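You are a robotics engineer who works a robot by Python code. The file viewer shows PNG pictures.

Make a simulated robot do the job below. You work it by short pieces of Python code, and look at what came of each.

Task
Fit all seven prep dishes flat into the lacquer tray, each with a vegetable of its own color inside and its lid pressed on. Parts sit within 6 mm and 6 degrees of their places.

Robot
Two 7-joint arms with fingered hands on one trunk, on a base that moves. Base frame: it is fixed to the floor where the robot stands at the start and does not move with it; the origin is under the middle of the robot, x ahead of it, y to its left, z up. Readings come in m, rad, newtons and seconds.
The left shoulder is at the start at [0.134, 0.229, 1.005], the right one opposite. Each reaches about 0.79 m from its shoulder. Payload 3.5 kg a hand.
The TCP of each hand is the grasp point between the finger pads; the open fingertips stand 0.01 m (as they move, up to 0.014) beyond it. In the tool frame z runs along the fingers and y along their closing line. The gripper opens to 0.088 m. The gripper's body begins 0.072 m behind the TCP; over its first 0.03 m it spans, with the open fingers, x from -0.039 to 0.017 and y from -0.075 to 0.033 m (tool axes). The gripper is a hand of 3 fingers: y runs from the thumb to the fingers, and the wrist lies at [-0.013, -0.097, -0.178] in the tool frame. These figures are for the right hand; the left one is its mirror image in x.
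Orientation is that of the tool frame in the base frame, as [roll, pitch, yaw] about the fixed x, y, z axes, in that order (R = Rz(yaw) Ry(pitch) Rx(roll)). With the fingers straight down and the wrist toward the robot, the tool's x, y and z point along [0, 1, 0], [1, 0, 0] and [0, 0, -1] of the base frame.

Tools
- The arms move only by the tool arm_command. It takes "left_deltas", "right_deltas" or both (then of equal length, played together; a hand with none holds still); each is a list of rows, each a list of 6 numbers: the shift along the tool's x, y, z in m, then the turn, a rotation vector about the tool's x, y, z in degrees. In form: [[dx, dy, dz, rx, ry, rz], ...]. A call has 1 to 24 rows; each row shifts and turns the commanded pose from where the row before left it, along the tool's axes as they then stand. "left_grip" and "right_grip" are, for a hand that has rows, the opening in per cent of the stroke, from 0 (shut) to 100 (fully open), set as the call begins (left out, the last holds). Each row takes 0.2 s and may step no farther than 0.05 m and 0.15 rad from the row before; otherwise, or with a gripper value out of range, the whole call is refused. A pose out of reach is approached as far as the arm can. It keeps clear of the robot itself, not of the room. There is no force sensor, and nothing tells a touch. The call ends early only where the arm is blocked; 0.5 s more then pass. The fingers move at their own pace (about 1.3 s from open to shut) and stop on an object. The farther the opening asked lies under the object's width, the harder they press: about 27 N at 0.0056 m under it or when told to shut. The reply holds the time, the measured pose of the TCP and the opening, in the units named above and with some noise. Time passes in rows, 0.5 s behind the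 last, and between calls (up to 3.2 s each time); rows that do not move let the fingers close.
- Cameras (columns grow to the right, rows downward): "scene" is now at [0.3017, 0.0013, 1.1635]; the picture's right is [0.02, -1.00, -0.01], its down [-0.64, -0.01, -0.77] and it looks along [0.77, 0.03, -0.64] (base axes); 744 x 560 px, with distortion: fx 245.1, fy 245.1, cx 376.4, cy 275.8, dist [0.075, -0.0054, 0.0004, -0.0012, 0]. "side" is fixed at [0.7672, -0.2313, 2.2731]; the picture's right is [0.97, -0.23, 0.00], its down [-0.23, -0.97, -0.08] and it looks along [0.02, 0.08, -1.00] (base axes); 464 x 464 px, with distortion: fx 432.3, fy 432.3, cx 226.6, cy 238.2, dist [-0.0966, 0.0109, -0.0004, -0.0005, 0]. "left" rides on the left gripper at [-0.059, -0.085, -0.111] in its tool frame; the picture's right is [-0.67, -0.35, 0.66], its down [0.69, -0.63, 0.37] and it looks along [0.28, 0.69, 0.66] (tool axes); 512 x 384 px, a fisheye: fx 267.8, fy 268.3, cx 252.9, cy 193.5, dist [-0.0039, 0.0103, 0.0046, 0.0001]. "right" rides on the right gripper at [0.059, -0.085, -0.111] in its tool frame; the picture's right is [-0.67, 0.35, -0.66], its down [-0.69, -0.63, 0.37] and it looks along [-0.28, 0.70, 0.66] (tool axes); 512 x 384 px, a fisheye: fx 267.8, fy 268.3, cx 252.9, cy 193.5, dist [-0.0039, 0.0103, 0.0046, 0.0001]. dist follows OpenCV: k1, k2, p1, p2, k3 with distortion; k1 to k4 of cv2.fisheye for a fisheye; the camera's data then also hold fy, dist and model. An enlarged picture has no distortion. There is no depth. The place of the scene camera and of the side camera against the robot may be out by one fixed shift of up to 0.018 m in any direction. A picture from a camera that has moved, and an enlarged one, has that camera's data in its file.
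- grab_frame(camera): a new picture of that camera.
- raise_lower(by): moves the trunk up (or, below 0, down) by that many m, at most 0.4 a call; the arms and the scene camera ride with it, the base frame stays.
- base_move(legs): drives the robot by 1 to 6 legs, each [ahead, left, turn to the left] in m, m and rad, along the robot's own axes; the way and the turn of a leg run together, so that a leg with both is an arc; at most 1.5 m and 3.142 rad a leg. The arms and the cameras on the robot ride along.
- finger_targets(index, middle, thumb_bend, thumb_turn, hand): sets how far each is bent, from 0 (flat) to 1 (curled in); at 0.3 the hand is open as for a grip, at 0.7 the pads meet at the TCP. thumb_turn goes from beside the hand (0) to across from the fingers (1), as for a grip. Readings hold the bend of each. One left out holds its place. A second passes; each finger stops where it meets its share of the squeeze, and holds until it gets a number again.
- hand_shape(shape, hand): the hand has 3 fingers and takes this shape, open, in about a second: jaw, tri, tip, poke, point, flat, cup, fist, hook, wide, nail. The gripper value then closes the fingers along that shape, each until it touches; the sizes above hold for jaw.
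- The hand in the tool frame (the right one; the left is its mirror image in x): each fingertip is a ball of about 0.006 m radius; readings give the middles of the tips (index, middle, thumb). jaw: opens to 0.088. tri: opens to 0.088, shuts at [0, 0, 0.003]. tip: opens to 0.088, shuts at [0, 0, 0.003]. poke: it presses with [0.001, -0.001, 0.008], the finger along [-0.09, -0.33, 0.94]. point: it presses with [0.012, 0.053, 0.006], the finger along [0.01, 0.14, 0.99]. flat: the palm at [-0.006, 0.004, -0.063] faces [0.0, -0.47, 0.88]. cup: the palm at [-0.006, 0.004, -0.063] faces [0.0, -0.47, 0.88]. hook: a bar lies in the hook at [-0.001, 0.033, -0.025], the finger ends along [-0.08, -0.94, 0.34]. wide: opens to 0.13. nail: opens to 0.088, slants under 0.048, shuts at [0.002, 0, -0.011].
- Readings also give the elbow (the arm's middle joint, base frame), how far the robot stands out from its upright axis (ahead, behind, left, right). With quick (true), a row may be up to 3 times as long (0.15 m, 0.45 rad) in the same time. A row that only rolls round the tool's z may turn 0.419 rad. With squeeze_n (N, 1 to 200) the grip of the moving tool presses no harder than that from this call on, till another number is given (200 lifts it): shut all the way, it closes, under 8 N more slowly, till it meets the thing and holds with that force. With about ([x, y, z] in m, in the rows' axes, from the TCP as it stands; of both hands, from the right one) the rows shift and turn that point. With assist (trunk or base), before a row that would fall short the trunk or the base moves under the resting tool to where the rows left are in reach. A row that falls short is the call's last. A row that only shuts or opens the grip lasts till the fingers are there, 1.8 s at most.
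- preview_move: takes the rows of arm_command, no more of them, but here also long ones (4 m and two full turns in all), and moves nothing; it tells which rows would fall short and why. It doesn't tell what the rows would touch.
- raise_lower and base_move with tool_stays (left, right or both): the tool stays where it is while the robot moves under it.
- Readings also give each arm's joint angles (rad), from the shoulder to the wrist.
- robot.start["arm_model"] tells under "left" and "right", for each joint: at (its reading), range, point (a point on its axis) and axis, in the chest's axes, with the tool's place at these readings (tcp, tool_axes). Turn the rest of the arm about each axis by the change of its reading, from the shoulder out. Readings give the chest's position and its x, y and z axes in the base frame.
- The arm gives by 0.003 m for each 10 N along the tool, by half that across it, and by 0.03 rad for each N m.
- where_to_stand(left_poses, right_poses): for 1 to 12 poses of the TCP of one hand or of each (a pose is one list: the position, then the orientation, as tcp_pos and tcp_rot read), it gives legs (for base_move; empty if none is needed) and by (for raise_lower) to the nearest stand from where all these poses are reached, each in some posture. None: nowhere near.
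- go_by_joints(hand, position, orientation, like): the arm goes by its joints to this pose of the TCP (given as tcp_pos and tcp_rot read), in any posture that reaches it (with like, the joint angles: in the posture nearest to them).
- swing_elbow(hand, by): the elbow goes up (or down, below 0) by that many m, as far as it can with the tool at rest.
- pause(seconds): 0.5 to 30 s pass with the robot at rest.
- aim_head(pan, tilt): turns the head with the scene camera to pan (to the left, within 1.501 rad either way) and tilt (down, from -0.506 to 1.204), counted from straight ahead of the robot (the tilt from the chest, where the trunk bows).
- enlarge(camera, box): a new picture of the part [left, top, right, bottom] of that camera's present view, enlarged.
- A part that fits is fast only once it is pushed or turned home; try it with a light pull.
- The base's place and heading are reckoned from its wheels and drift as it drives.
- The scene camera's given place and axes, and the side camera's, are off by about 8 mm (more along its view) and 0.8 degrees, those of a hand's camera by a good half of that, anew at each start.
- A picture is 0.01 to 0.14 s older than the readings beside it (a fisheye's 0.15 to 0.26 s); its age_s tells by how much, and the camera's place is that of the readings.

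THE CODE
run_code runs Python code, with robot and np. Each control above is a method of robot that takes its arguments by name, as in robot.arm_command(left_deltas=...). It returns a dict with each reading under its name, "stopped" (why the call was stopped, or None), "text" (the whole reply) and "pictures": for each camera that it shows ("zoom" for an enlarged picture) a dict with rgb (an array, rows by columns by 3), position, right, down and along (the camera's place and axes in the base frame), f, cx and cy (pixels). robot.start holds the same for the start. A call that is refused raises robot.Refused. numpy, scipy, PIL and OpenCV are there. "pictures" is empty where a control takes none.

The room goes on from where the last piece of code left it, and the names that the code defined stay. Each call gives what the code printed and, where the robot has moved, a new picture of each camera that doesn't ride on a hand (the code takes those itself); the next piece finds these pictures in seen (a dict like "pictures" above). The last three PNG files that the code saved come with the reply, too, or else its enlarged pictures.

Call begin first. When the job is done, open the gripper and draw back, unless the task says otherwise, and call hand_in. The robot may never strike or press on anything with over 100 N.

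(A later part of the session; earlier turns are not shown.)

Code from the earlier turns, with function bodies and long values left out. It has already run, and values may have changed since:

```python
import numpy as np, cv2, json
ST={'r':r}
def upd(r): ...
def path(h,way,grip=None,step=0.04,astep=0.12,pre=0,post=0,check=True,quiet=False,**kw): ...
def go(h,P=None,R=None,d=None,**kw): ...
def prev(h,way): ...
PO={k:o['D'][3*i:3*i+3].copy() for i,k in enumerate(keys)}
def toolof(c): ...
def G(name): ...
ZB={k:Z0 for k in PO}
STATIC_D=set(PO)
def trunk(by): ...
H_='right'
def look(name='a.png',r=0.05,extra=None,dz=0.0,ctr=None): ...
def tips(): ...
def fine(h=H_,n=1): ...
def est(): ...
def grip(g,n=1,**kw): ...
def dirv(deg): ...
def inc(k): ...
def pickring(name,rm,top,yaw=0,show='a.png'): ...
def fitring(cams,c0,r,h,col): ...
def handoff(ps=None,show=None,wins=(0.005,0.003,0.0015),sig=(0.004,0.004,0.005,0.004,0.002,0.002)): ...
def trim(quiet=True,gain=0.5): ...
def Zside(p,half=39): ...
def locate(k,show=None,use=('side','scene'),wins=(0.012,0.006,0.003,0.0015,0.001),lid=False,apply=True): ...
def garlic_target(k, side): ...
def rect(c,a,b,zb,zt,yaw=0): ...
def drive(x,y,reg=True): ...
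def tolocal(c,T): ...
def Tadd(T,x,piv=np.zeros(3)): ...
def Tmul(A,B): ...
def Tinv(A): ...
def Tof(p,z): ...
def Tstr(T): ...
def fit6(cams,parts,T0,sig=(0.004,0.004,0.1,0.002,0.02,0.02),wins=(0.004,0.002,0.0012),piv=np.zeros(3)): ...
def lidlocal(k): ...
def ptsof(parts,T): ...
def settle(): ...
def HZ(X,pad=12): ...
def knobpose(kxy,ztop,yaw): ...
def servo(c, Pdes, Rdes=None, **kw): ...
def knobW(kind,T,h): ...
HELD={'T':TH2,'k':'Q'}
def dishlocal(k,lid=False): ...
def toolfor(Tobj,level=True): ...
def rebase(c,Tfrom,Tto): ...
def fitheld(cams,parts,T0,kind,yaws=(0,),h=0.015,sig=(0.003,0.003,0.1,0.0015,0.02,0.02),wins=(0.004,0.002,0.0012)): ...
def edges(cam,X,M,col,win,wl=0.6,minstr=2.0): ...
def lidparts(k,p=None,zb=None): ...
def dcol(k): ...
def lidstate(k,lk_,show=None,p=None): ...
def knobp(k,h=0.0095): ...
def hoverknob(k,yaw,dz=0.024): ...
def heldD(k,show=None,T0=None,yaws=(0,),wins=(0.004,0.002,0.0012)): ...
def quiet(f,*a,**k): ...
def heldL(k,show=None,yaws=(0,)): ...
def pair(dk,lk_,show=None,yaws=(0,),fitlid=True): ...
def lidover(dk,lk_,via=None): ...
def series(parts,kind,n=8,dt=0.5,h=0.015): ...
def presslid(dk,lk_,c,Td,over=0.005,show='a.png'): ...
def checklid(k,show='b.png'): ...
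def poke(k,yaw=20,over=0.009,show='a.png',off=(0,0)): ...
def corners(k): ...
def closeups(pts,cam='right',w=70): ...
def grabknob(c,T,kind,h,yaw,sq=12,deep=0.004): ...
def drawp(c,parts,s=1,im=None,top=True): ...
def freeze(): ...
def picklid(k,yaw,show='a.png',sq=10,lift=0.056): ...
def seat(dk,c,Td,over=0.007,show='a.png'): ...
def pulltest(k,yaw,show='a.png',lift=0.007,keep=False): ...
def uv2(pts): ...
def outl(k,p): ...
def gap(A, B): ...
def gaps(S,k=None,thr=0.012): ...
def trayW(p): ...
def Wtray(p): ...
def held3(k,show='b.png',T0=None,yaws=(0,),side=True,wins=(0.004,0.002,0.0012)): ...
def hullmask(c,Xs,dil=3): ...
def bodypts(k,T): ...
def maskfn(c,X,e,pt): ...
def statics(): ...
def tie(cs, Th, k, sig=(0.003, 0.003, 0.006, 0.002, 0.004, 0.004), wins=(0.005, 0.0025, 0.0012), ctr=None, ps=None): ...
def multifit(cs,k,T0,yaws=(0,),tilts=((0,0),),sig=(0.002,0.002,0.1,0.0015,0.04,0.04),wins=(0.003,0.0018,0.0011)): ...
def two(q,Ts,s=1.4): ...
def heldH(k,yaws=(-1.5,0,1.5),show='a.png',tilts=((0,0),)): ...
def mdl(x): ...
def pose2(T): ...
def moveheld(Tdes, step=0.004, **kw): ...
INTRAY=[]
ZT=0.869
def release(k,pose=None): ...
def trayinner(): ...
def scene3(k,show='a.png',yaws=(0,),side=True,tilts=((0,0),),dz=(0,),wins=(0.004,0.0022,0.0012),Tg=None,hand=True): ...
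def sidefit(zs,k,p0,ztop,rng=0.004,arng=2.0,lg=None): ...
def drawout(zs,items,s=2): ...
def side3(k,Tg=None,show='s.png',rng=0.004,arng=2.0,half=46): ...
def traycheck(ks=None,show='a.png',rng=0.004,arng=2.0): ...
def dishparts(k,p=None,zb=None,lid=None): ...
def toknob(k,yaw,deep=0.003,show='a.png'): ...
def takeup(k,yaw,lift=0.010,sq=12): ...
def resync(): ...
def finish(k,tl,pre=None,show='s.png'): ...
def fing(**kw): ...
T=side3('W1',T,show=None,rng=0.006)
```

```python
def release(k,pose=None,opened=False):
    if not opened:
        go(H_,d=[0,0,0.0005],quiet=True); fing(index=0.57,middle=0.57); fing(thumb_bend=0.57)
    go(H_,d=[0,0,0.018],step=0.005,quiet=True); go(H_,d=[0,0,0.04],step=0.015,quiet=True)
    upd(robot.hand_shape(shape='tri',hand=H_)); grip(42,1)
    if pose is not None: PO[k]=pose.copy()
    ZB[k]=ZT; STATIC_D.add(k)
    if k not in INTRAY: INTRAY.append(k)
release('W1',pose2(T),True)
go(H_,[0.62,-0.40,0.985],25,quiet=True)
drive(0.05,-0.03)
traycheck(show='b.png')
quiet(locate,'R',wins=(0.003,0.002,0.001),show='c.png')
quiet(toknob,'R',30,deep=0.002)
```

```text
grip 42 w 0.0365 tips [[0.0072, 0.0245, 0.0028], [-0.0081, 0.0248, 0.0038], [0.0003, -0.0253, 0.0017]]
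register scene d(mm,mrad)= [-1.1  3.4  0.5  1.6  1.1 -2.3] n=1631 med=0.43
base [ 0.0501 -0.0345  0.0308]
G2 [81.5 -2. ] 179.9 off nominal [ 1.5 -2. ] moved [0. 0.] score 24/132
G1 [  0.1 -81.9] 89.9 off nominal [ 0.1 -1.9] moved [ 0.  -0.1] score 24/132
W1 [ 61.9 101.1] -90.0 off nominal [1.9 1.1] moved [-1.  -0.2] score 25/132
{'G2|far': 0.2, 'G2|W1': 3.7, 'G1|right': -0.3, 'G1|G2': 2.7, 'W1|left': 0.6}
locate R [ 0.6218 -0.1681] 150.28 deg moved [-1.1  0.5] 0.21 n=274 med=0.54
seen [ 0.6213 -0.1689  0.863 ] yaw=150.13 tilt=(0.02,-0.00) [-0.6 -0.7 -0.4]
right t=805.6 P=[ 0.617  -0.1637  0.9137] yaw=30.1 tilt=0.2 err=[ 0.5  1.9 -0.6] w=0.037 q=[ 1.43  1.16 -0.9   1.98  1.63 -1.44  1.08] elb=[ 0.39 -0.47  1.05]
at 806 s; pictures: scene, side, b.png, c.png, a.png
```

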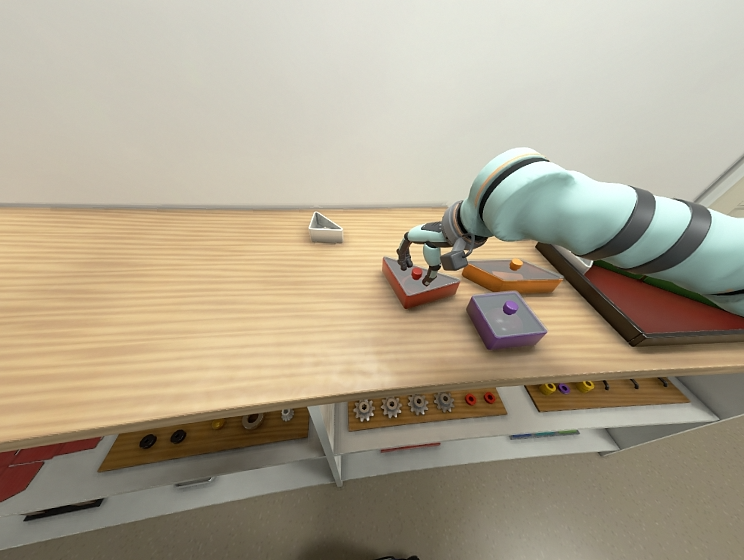

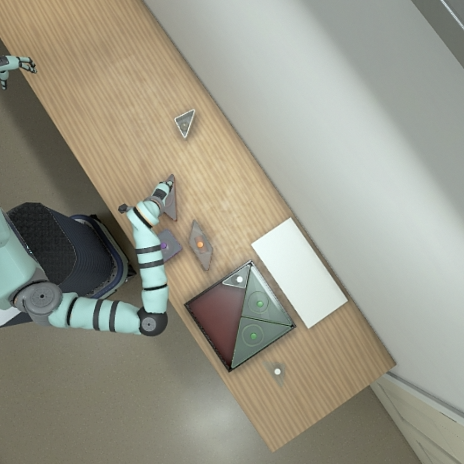

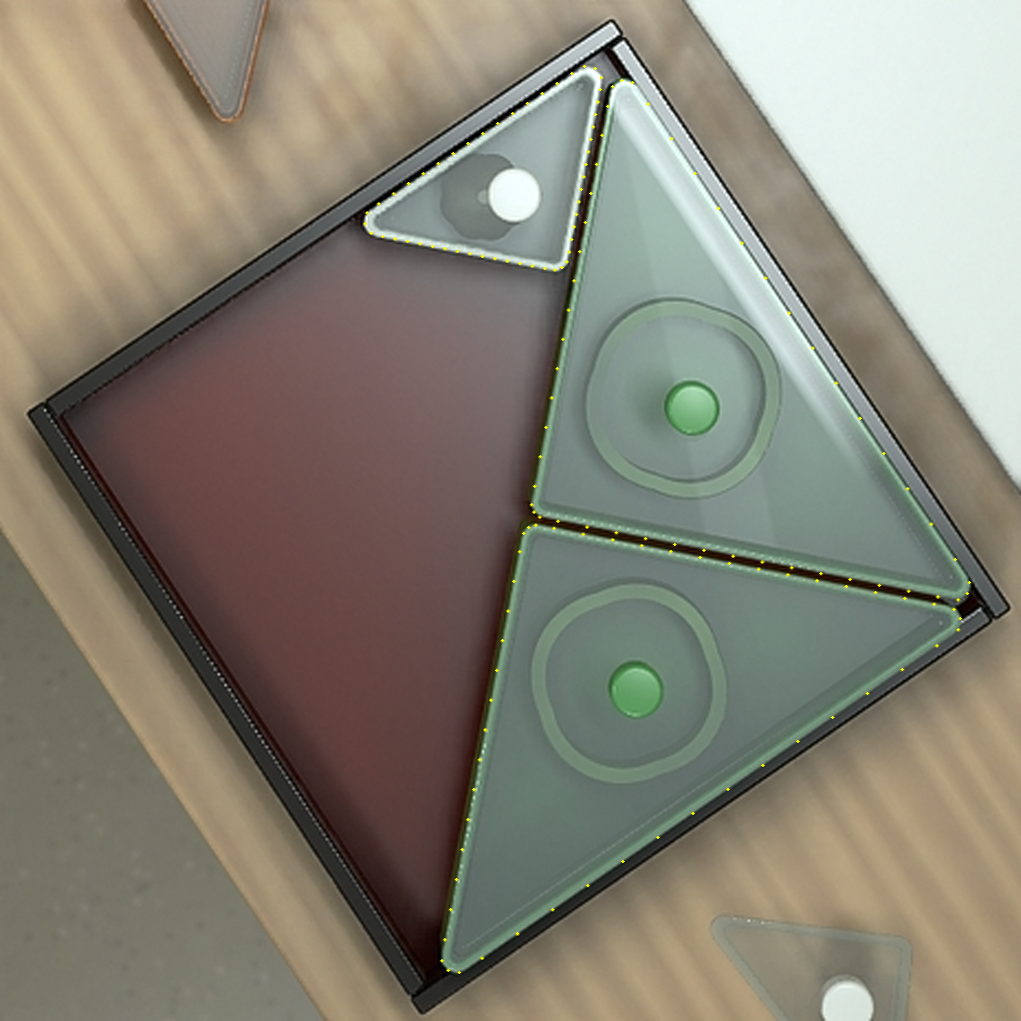

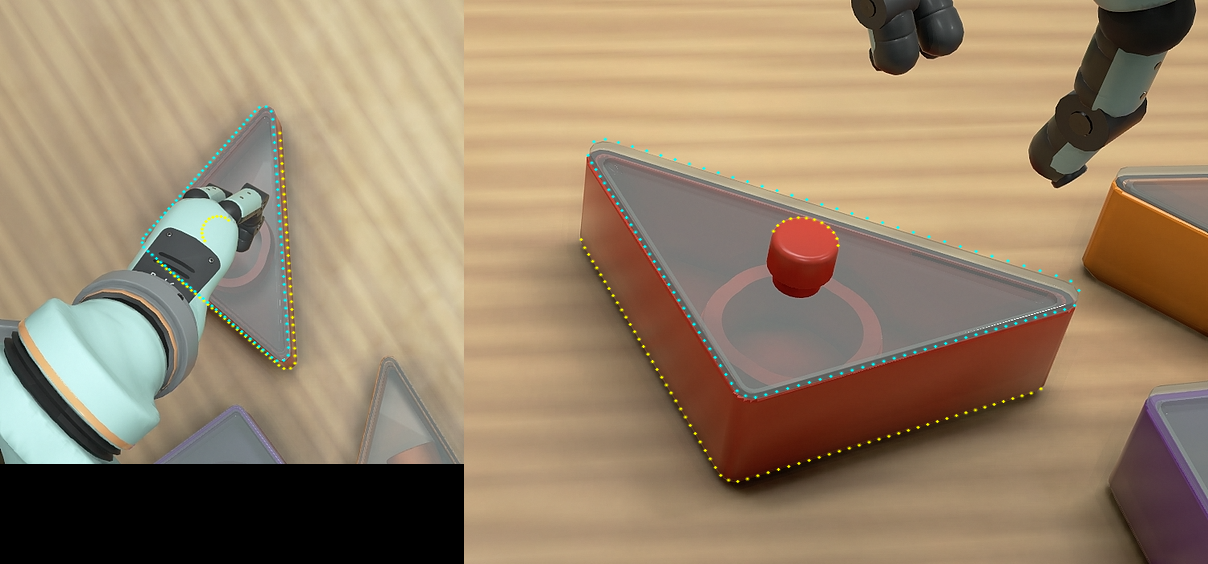

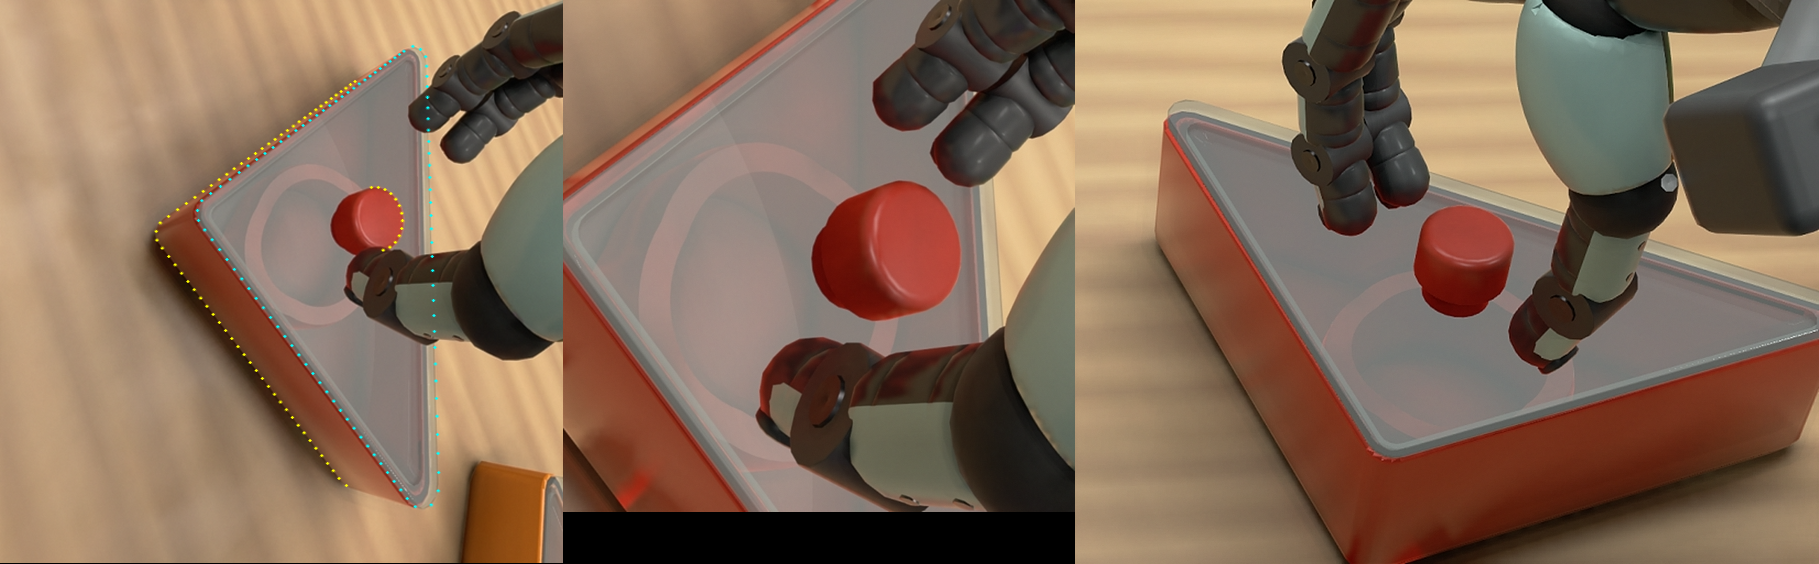

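```python
takeup('R',30,lift=0.012)
T=scene3('R',show='b.png',side=False,yaws=(-2,0,2))
```

```text
grip 0 w 0.0101 tips [[0.0076, 0.0091, 0.0038], [-0.0065, 0.0123, 0.0031], [0.0004, -0.0135, 0.0028]]
freeze fingers [0.67, 0.65, 0.64, 1.0] [[0.0076, 0.0091, 0.0038], [-0.0065, 0.0123, 0.0031], [-0.0001, -0.013, 0.0018]]
 tie scene [ -0.7   0.8   0.2   2.5  -1.5 -12.8] sd [0.5 0.5 1.4 0.7 1.7 1.9] n=482 med=0.45
pred [ 0.621  -0.1689  0.8753] yaw=150.41 tilt=(-0.01,0.02) 
fit  [ 0.6232 -0.1682  0.8744] yaw=157.55 tilt=(0.12,1.28) 178/237
in tray [ 14.2 442.6] 157.85 above floor 5.4 {'R|left': -383.6} knob in tool [-0.0031  0.0012  0.0011]
at 812 s; pictures: scene, side, b.png
```

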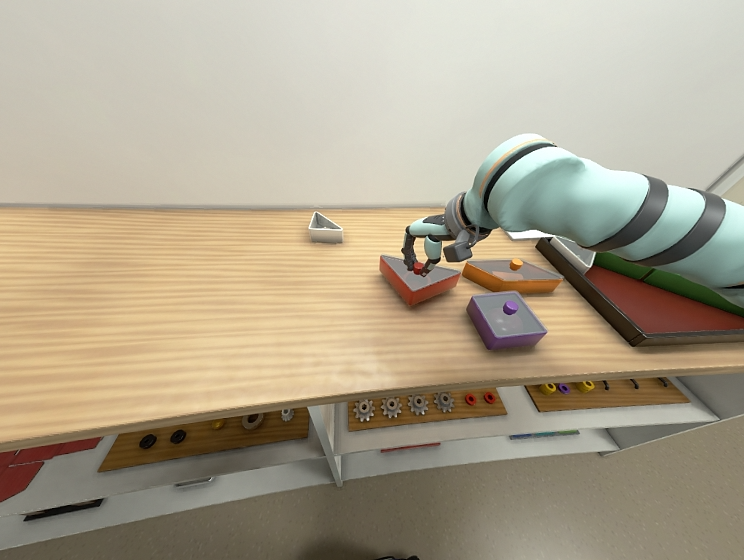

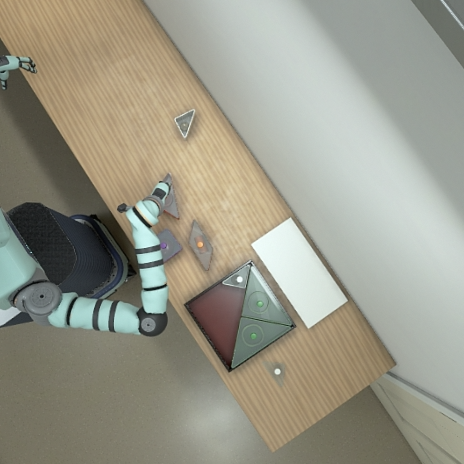

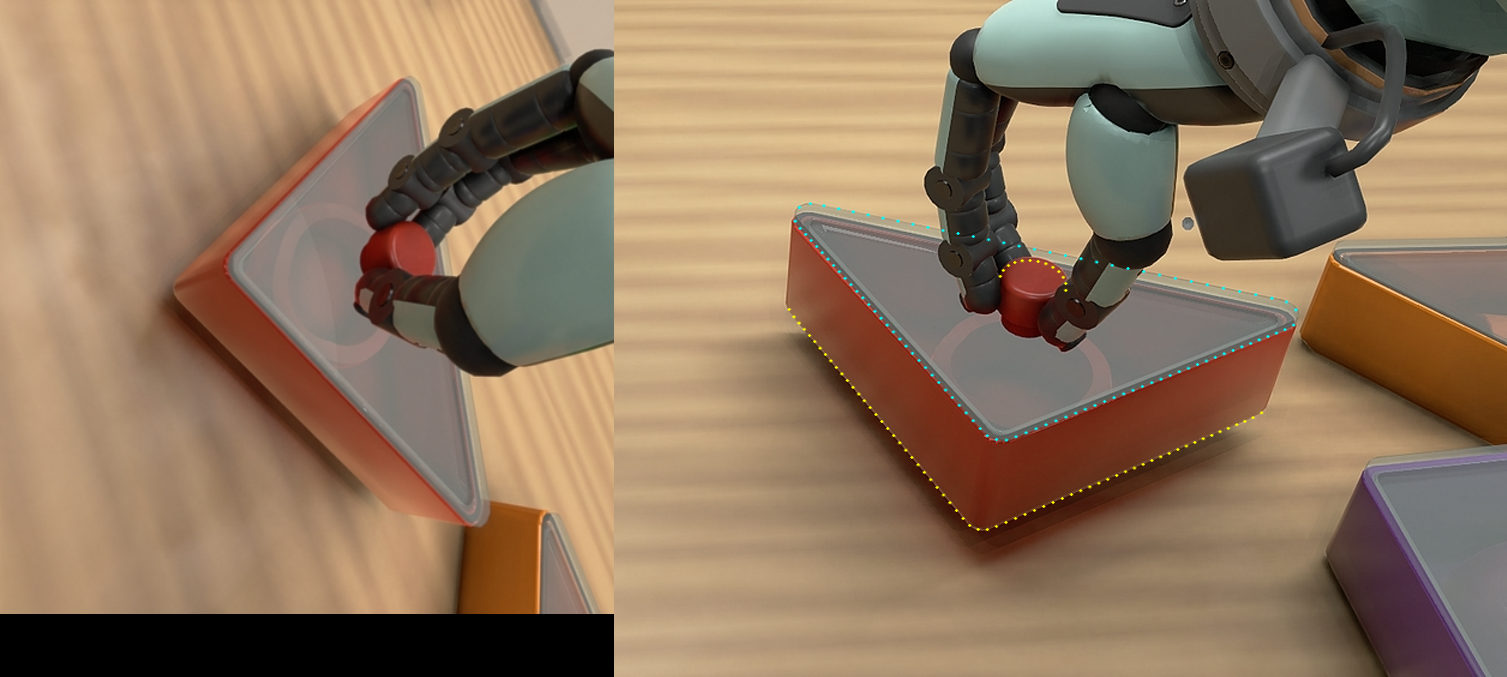

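```python
go(H_,d=[0,0,0.068],step=0.008,quiet=True)
go(H_,[0.585,-0.23,0.995],20,step=0.015,quiet=True)
drive(0.0,-0.31); resync()
pw=trayW(np.array([-0.073,0.073,0.75*np.pi]))
Tt=toolfor(Tof(pw,ZT+0.048)); print(prev(H_,[(np.r_[Tt[0][:2],0.99],Tt[1]),Tt,(Tt[0]-[0,0,0.05],Tt[1])])[:50])
path(H_,[(np.r_[Tt[0][:2],0.99],Tt[1])],step=0.01,astep=0.06); go(H_,Tt[0],step=0.008); settle()
T=scene3('R',yaws=(-2,0,2),tilts=((0,0),(1.5,1.5)))
```

```text
register scene d(mm,mrad)= [  0.3 -11.7  -8.5   0.   -0.3  -1. ] n=1328 med=0.45
base [ 0.0025 -0.3138 -0.0077]
every row is in reach
right fingertips at the last
right t=820.0 P=[ 0.5272 -0.529   0.9902] yaw=7.3 tilt=1.3 err=[-0.5  0.5  0.2] w=0.008 q=[ 1.6   1.43 -0.91  2.14  1.8  -1.65  1.5 ] elb=[ 0.28 -0.79  1.11]
right t=821.0 P=[ 0.5278 -0.5307  0.9684] yaw=7.3 tilt=1.3 err=[ 0.1 -1.2  1.4] w=0.008 q=[ 1.54  1.43 -0.92  2.16  1.73 -1.61  1.5 ] elb=[ 0.28 -0.8   1.1 ]
 tie scene [ 0.5 -0.4  2.5 -1.1 -1.1 -2.5] sd [0.2 0.2 0.7 0.3 0.8 1.4] n=702 med=0.60
pred [ 0.5334 -0.5379  0.9174] yaw=134.83 tilt=(0.05,0.00) 
fit  [ 0.5323 -0.5357  0.917 ] yaw=135.90 tilt=(1.64,0.59) 151/257
in tray [-74.8  74.6] 136.20 above floor 48.0 {'R|near': 6.2, 'R|left': 5.8} knob in tool [-0.0023  0.0007  0.0012]
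at 822 s; pictures: scene, side, a.png, s_a.png
```

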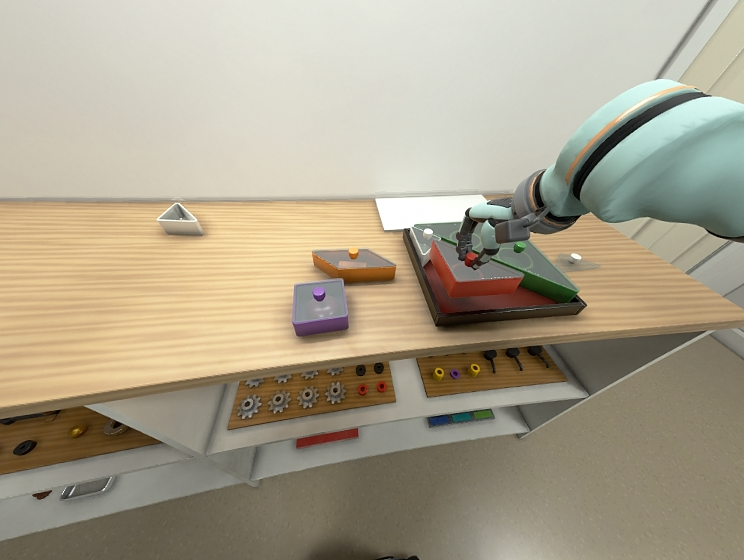

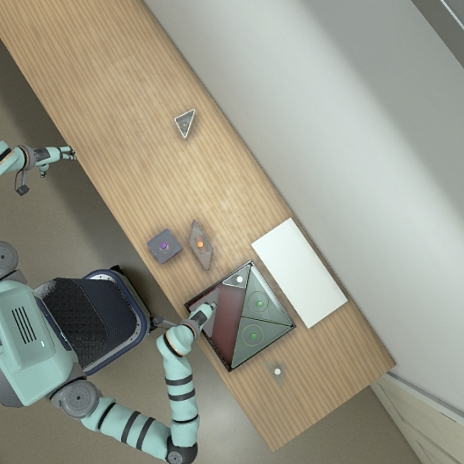

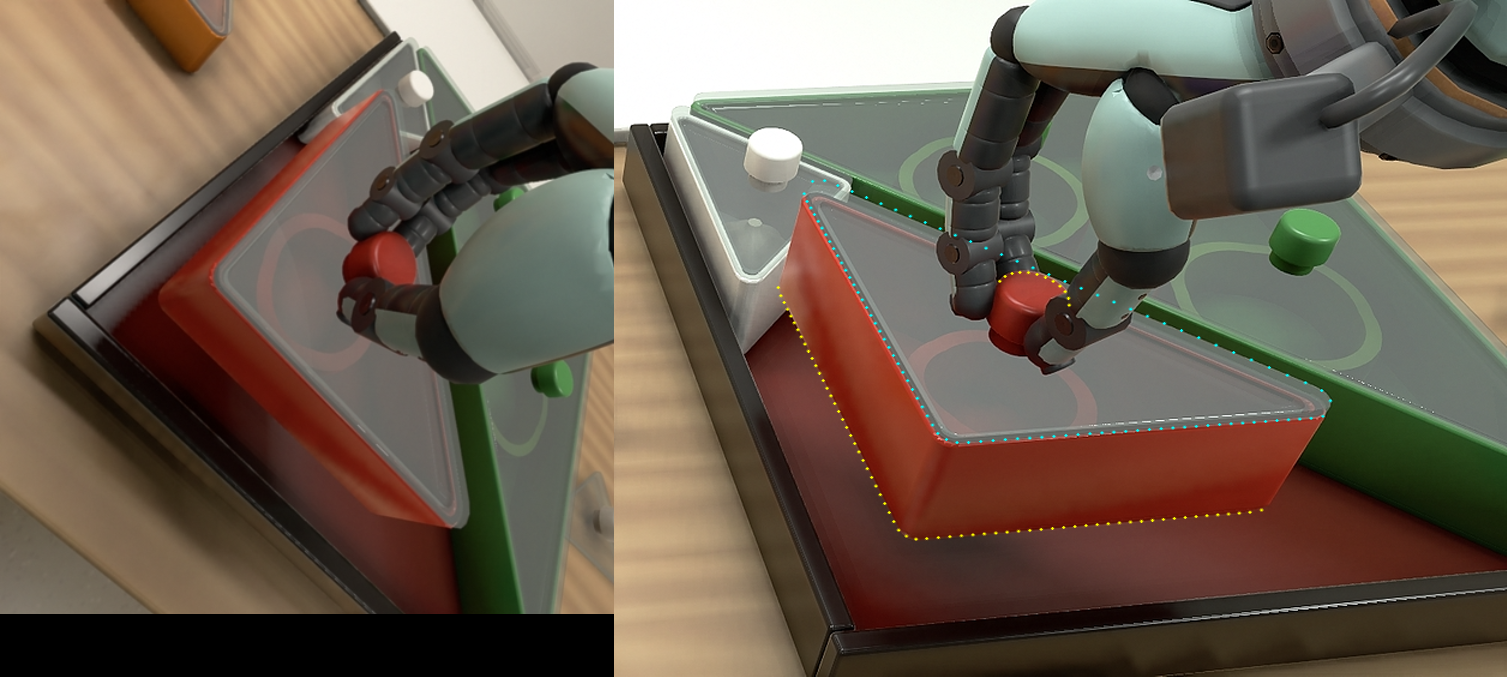

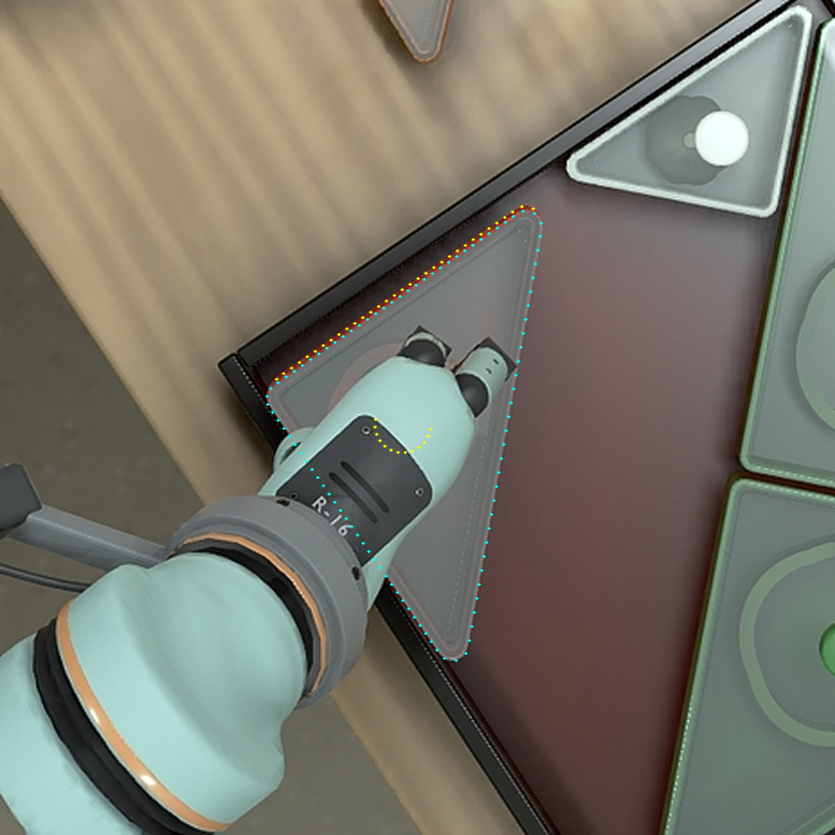

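```python
moveheld(Tof(pw,ZT+0.04)); moveheld(Tof(pw,ZT+0.003),step=0.004); settle()
T=side3('R',Tof(pw,ZT+0.003),show=None,arng=3)
T=finish('R',[-0.0816,0.0816,0.75*np.pi],[-0.0795,0.0795,0.75*np.pi]); look('a.png',r=0.08,dz=-0.02);
```

```text
side [ 0.5345 -0.5359  0.872 ] yaw=134.74 tilt=(0.00,0.00) score 13.7/101 in tray [-72.6  74.4] 135.04 {'R|near': 9.1, 'R|left': 7.3}
side [ 0.5279 -0.5299  0.871 ] yaw=134.86 tilt=(0.00,0.00) score 17.5/101 in tray [-79.3  80.4] 135.16 {'R|near': 2.3, 'R|left': 1.2}
side [ 0.5261 -0.5293  0.869 ] yaw=134.78 tilt=(0.00,0.00) score 17.8/101 in tray [-81.1  81. ] 135.08 {'R|near': 0.6, 'R|left': 0.6}
at 829 s; pictures: scene, side, s.png, a.png
```

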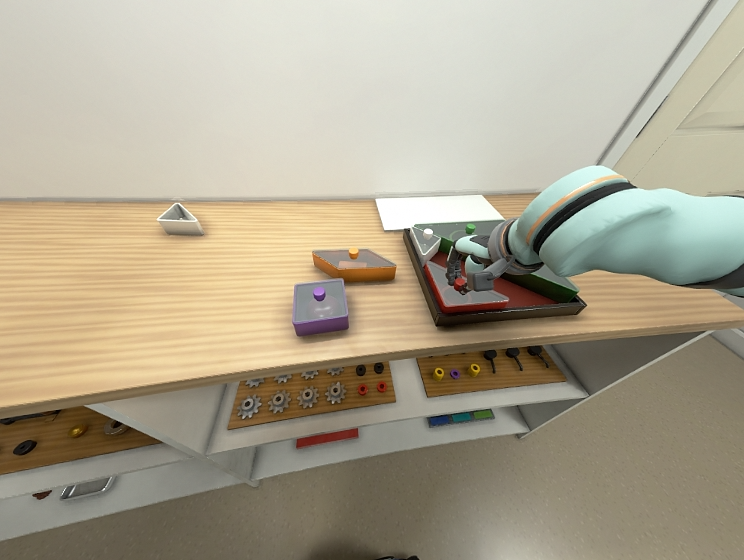

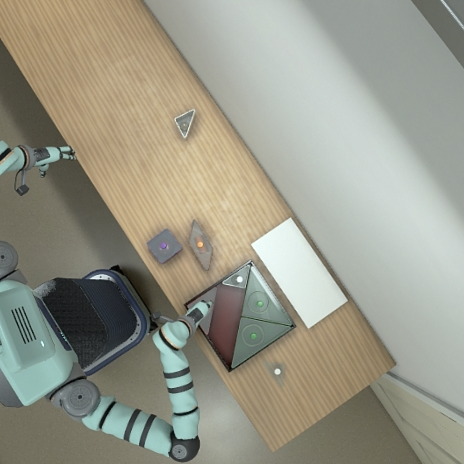

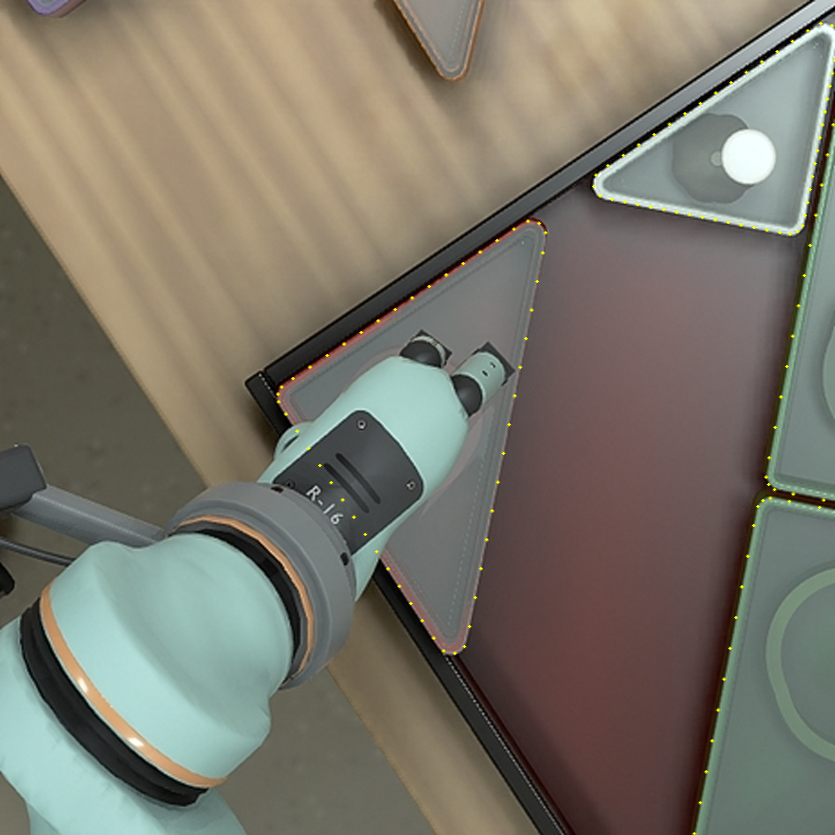

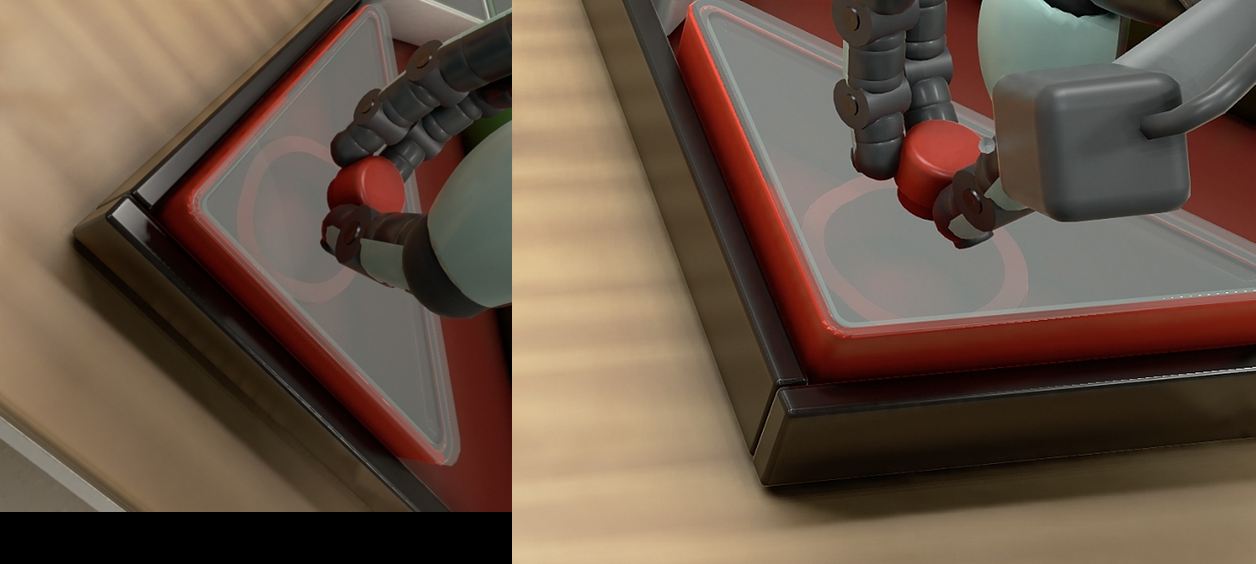

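```python
go(H_,d=[0,0,0.0005],quiet=True); fing(thumb_bend=0.57); fing(index=0.57,middle=0.57)
release('R',pose2(T),True)
go(H_,[0.60,-0.42,0.985],25,quiet=True)
drive(0.04,-0.20)
traycheck(show='b.png')
quiet(locate,'O',wins=(0.003,0.002,0.001),show='c.png')
quiet(toknob,'O',20,deep=0.002)
```

```text
fingers [0.66, 0.62, 0.58, 1.0] [[0.0093, 0.0096, 0.0034], [-0.0072, 0.0141, 0.0033], [0.0001, -0.0211, 0.0018]]
fingers [0.56, 0.56, 0.56, 1.0] [[0.0056, 0.0213, 0.0042], [-0.0094, 0.0207, 0.0024], [0.0001, -0.0211, 0.0018]]
grip 42 w 0.036 tips [[0.0064, 0.024, 0.003], [-0.0066, 0.024, 0.0032], [-0.0002, -0.0251, 0.0026]]
register scene d(mm,mrad)= [ 1.3  0.9 -1.  -0.1 -0.5 -3.4] n=1891 med=0.38
base [ 0.0406 -0.1965 -0.0027]
G2 [81.5 -2.2] 179.9 off nominal [ 1.5 -2.2] moved [ 0.  -0.2] score 24/132
G1 [  0.2 -82. ] 90.0 off nominal [ 0.2 -2. ] moved [ 0.1 -0.1] score 24/132
W1 [ 61.9 101.1] -90.1 off nominal [1.9 1.1] moved [0. 0.] score 25/132
R [-81.3  80.8] 135.2 off nominal [-1.3  0.8] moved [-0.2 -0.2] score 18/93
{'G2|far': 0.2, 'G2|W1': 3.9, 'G1|right': -0.3, 'G1|G2': 2.5, 'W1|left': 0.6, 'R|near': 0.3, 'R|left': 0.8}
locate O [ 0.6281 -0.3565] 87.84 deg moved [-0.2 -0. ] 0.16 n=314 med=0.12
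seen [ 0.6299 -0.3565  0.8631] yaw=87.80 tilt=(0.01,0.01) [ 1.8  0.  -0.3]
right t=843.8 P=[ 0.6302 -0.3542  0.9129] yaw=19.7 tilt=0.1 err=[-0.  -0.4  0.2] w=0.0365 q=[ 1.47  1.12 -0.94  1.87  1.58 -1.48  1.18] elb=[ 0.38 -0.63  1.05]
at 844 s; pictures: scene, side, b.png, c.png, a.png
```

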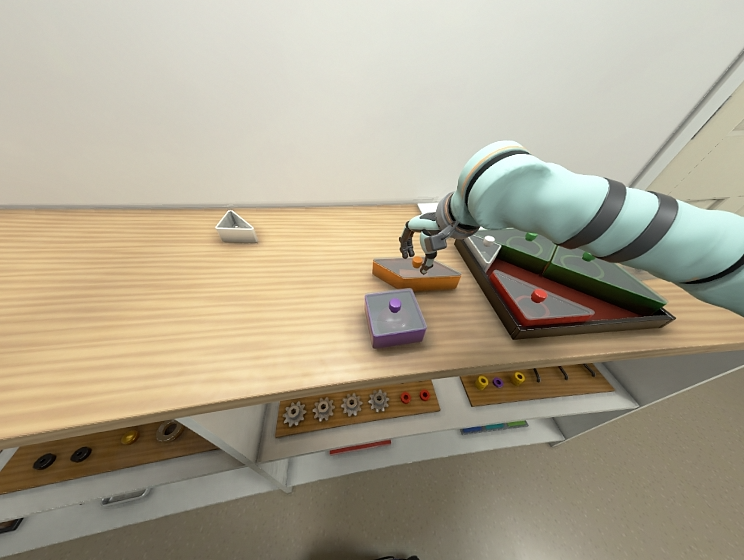

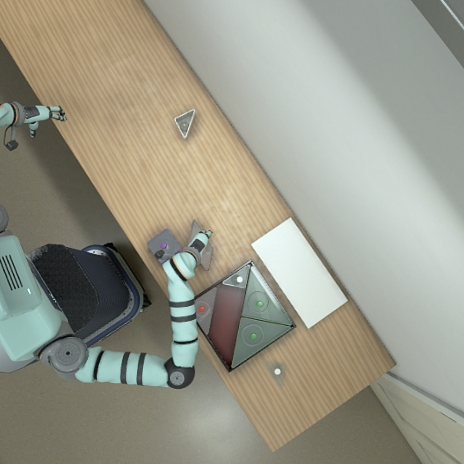

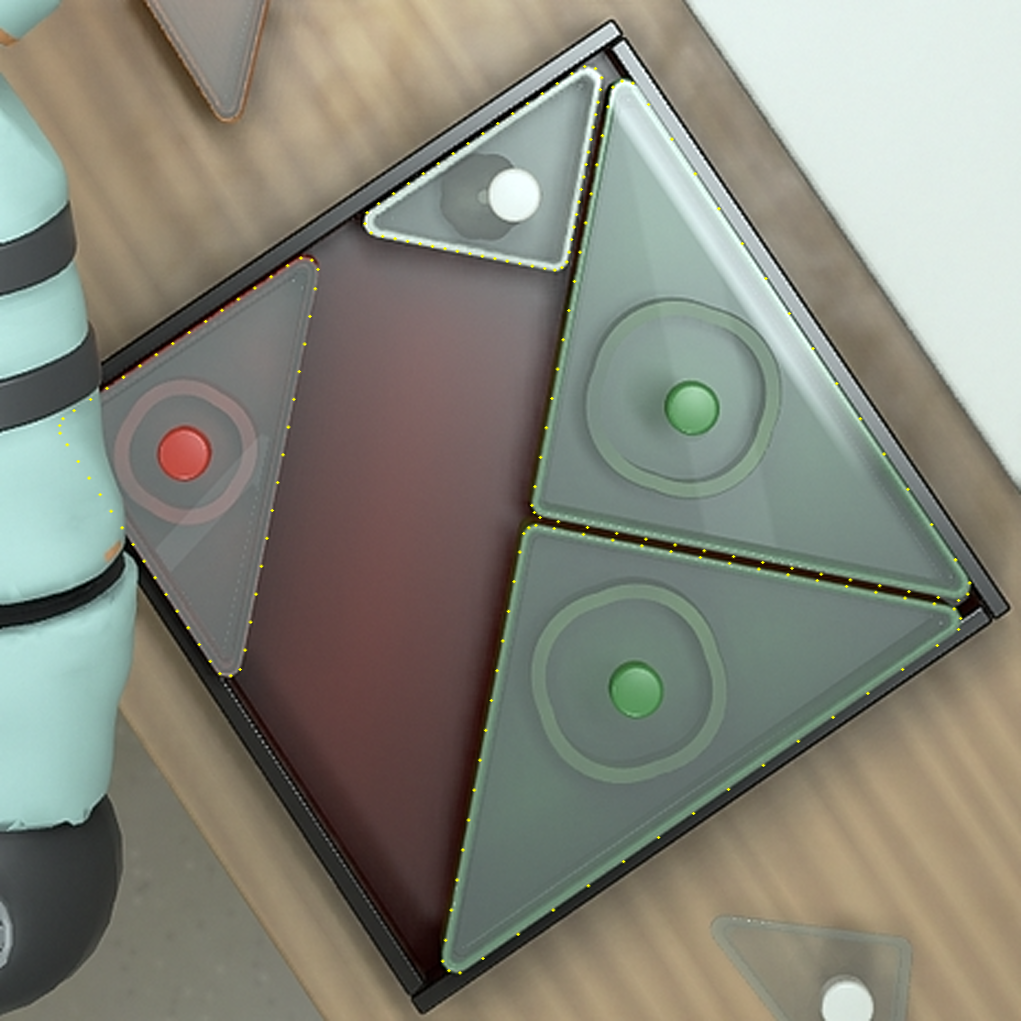

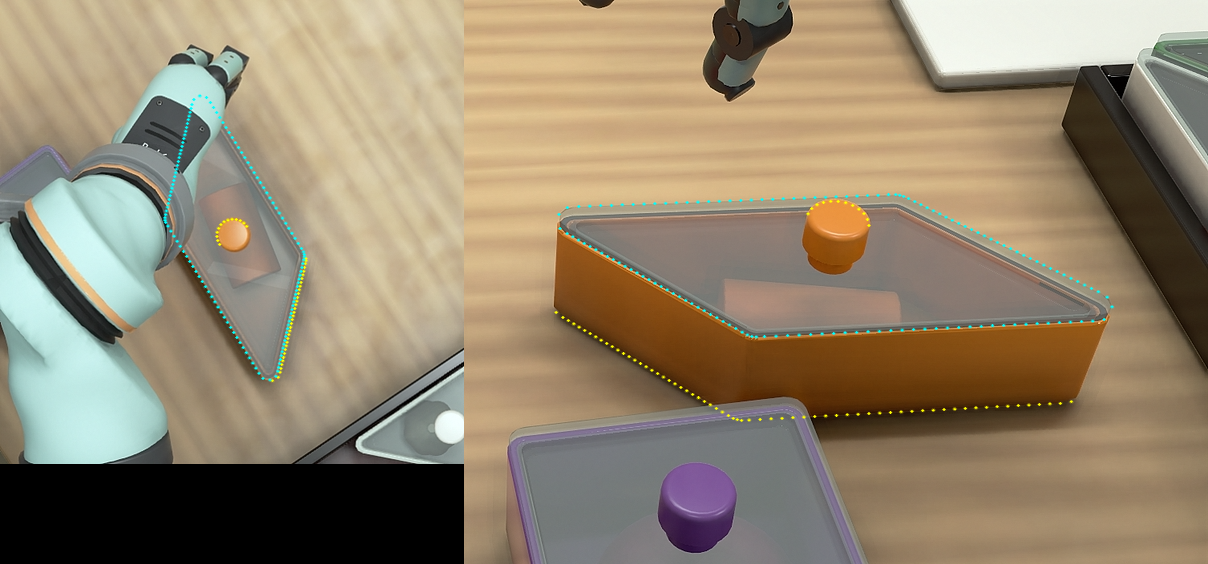

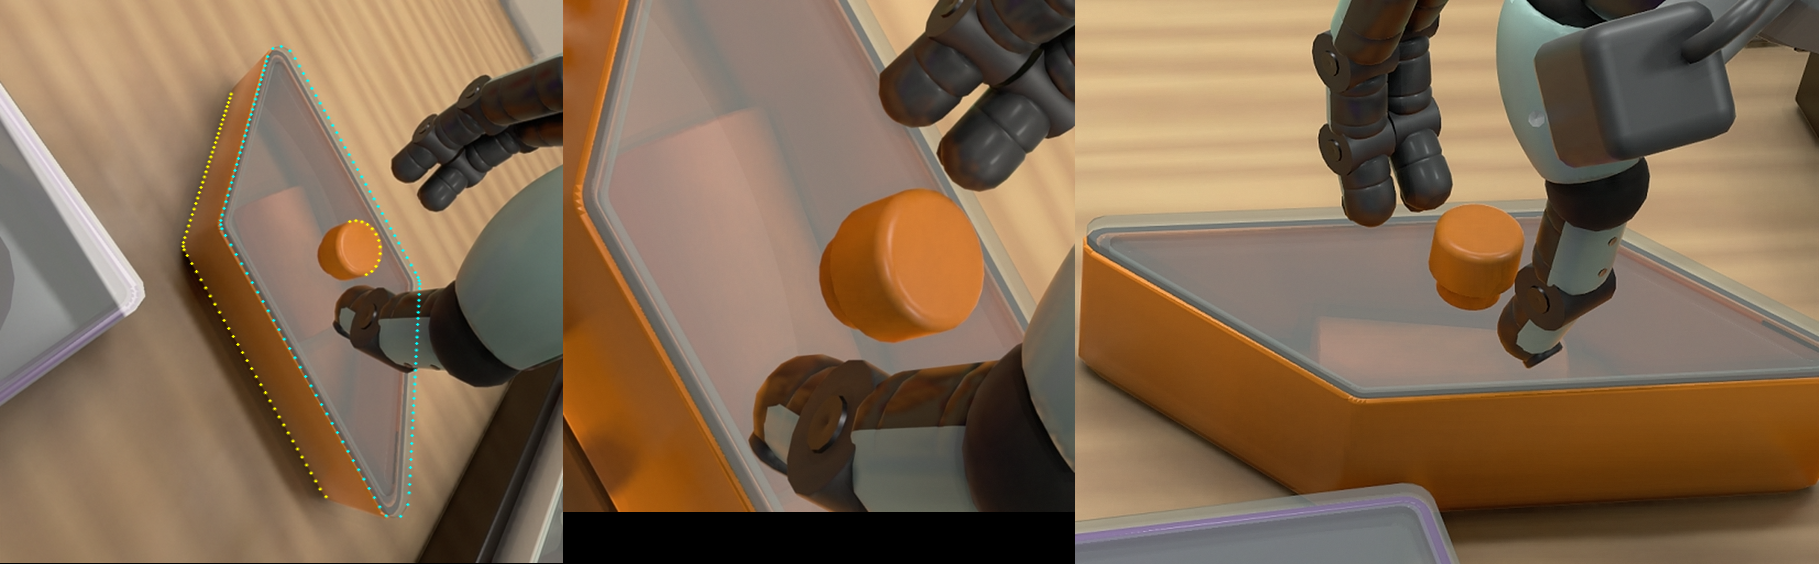

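```python
takeup('O',20,lift=0.012)
T=scene3('O',show='b.png',side=False,yaws=(-3,0,3,6))
```

```text
grip 0 w 0.01 tips [[0.008, 0.0074, 0.003], [-0.0079, 0.0113, 0.0041], [-0.0005, -0.015, 0.0019]]
freeze fingers [0.69, 0.65, 0.62, 1.0] [[0.0079, 0.0055, 0.003], [-0.0079, 0.0113, 0.0041], [-0.0005, -0.015, 0.0019]]
 tie scene [-2.6  2.   5.5  2.4  3.4 -5. ] sd [0.4 0.3 1.  0.4 1.2 1.8] n=572 med=0.49
pred [ 0.6283 -0.3561  0.8759] yaw=87.39 tilt=(-0.08,-0.02) 
fit  [ 0.6257 -0.357   0.8739] yaw=86.87 tilt=(0.80,2.48) 123/257
in tray [ 17.6 253.8] 87.16 above floor 4.9 {'O|left': -212.2} knob in tool [-0.0029 -0.0022  0.0023]
at 850 s; pictures: scene, side, b.png
```

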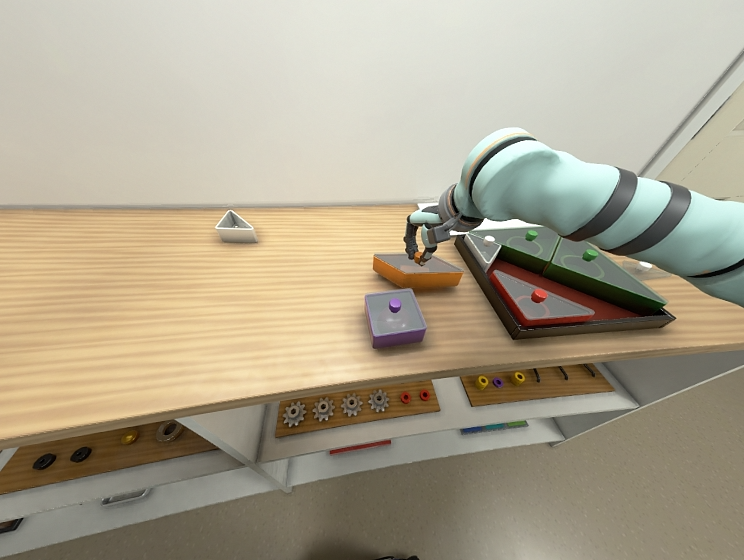

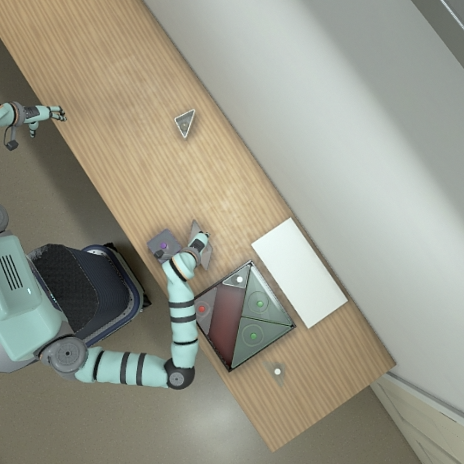

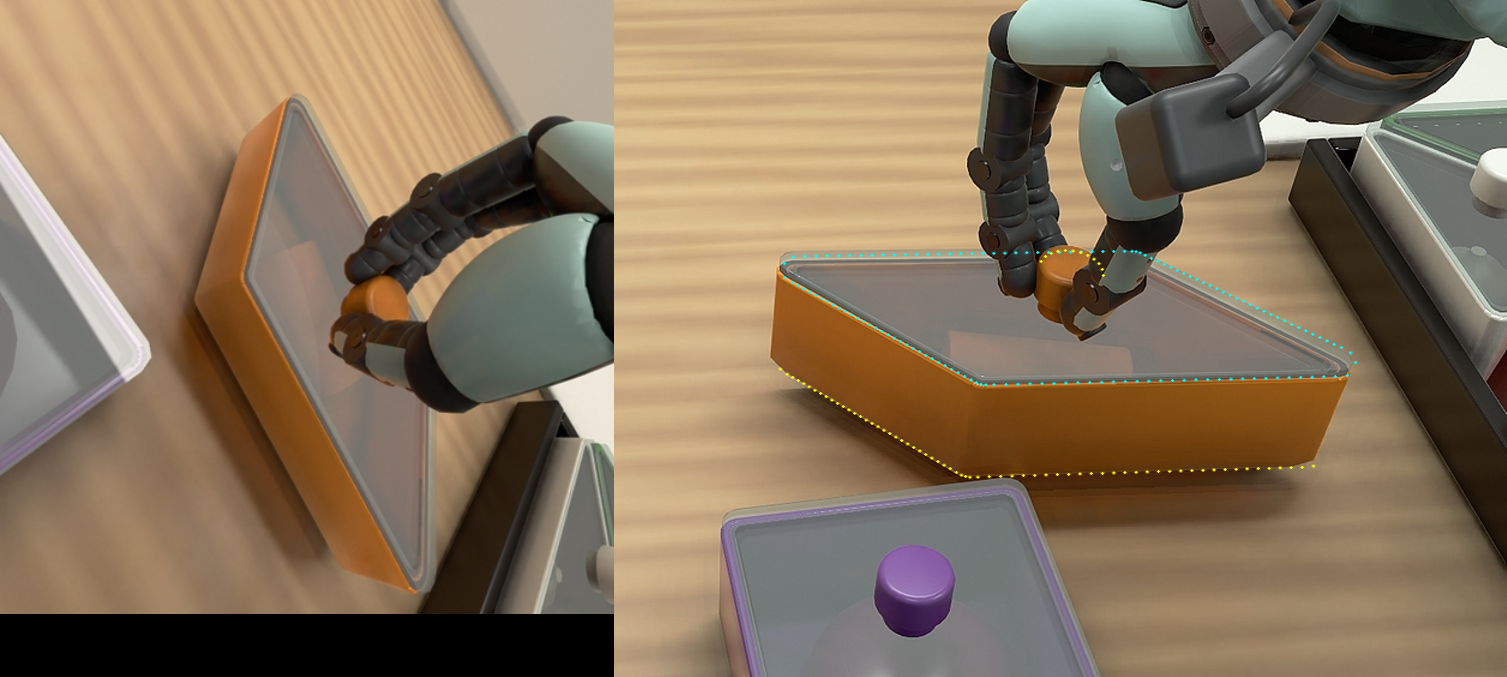

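```python
r0=G(H_)['rgb'].copy()
go(H_,d=[0,0,0.03],step=0.006,quiet=True); settle()
print(ST['r']['right_fingertips']); T=scene3('O',show=None)
assert knobW('P',HELD['T'],0.049)[2]<0.004
go(H_,d=[0,0,0.04],step=0.008,quiet=True)
go(H_,[0.57,-0.41,0.997],20,step=0.015,quiet=True)
drive(-0.01,-0.42); resync()
S={j:Wtray(PO[j]) for j in INTRAY}
for y in (-0.025,-0.0255,-0.026): print(y,gaps(dict(S,O=np.array([-0.0855,y,np.pi/2])),'O'))
pw=trayW(np.array([-0.0855,-0.0255,np.pi/2]))
Tt=toolfor(Tof(pw,ZT+0.05)); print(prev(H_,[(np.r_[Tt[0][:2],0.995],Tt[1]),Tt,(Tt[0]-[0,0,0.05],Tt[1])])[:50])
path(H_,[(np.r_[Tt[0][:2],0.995],Tt[1])],step=0.01,astep=0.06); go(H_,Tt[0],step=0.008); settle()
T=scene3('O',yaws=(-2,0,2),tilts=((0,0),(0,-2)))
```

```text
[[0.0079, 0.0055, 0.003], [-0.0079, 0.0113, 0.0041], [-0.0005, -0.015, 0.0019]]
 tie scene [-2.5  1.7  4.8  1.9  2.4 -3.3] sd [0.3 0.2 0.8 0.4 1.1 1.3] n=774 med=0.51
pred [ 0.6265 -0.3576  0.9037] yaw=86.93 tilt=(0.75,2.52) 
fit  [ 0.6265 -0.357   0.904 ] yaw=86.98 tilt=(0.97,2.42) 150/259
in tray [ 18.5 253.8] 87.28 above floor 35.0 {'O|left': -212.3} knob in tool [-0.0025 -0.0021  0.0021]
register scene d(mm,mrad)= [-1.4 -5.1 -1.9 -0.9 -1.7 -0.6] n=1524 med=0.51
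base [-0.0122 -0.425  -0.0036]
-0.025 {'O|near': 6.2, 'O|G1': 3.7, 'O|R': 2.8}
-0.0255 {'O|near': 6.2, 'O|G1': 3.4, 'O|R': 3.1}
-0.026 {'O|near': 6.2, 'O|G1': 3.0, 'O|R': 3.5}
every row is in reach
right fingertips at the last
right t=858.0 P=[ 0.5216 -0.6354  0.9954] yaw=22.3 tilt=2.7 err=[-0.5 -2.8  0.4] w=0.007 q=[ 1.51  1.42 -0.81  2.07  1.84 -1.52  1.11] elb=[ 0.26 -0.91  1.1 ]
right t=859.2 P=[ 0.5229 -0.6346  0.9701] yaw=22.3 tilt=2.7 err=[ 0.8 -2.1  0. ] w=0.007 q=[ 1.45  1.41 -0.82  2.1   1.76 -1.46  1.11] elb=[ 0.26 -0.91  1.09]
 tie scene [ 0.7 -0.2  2.5 -1.3 -1.7  0.9] sd [0.2 0.1 0.7 0.3 0.7 1.1] n=741 med=0.47
pred [ 0.5213 -0.6371  0.9182] yaw=89.69 tilt=(0.02,0.01) 
fit  [ 0.5217 -0.6357  0.9186] yaw=90.14 tilt=(0.99,-0.37) 242/300
in tray [-84.9 -25.4] 90.43 above floor 49.6 {'O|near': 6.5, 'O|G1': 2.6, 'O|R': 3.1} knob in tool [-0.002  -0.0019  0.0017]
at 860 s; pictures: scene, side, a.png, s_a.png
```

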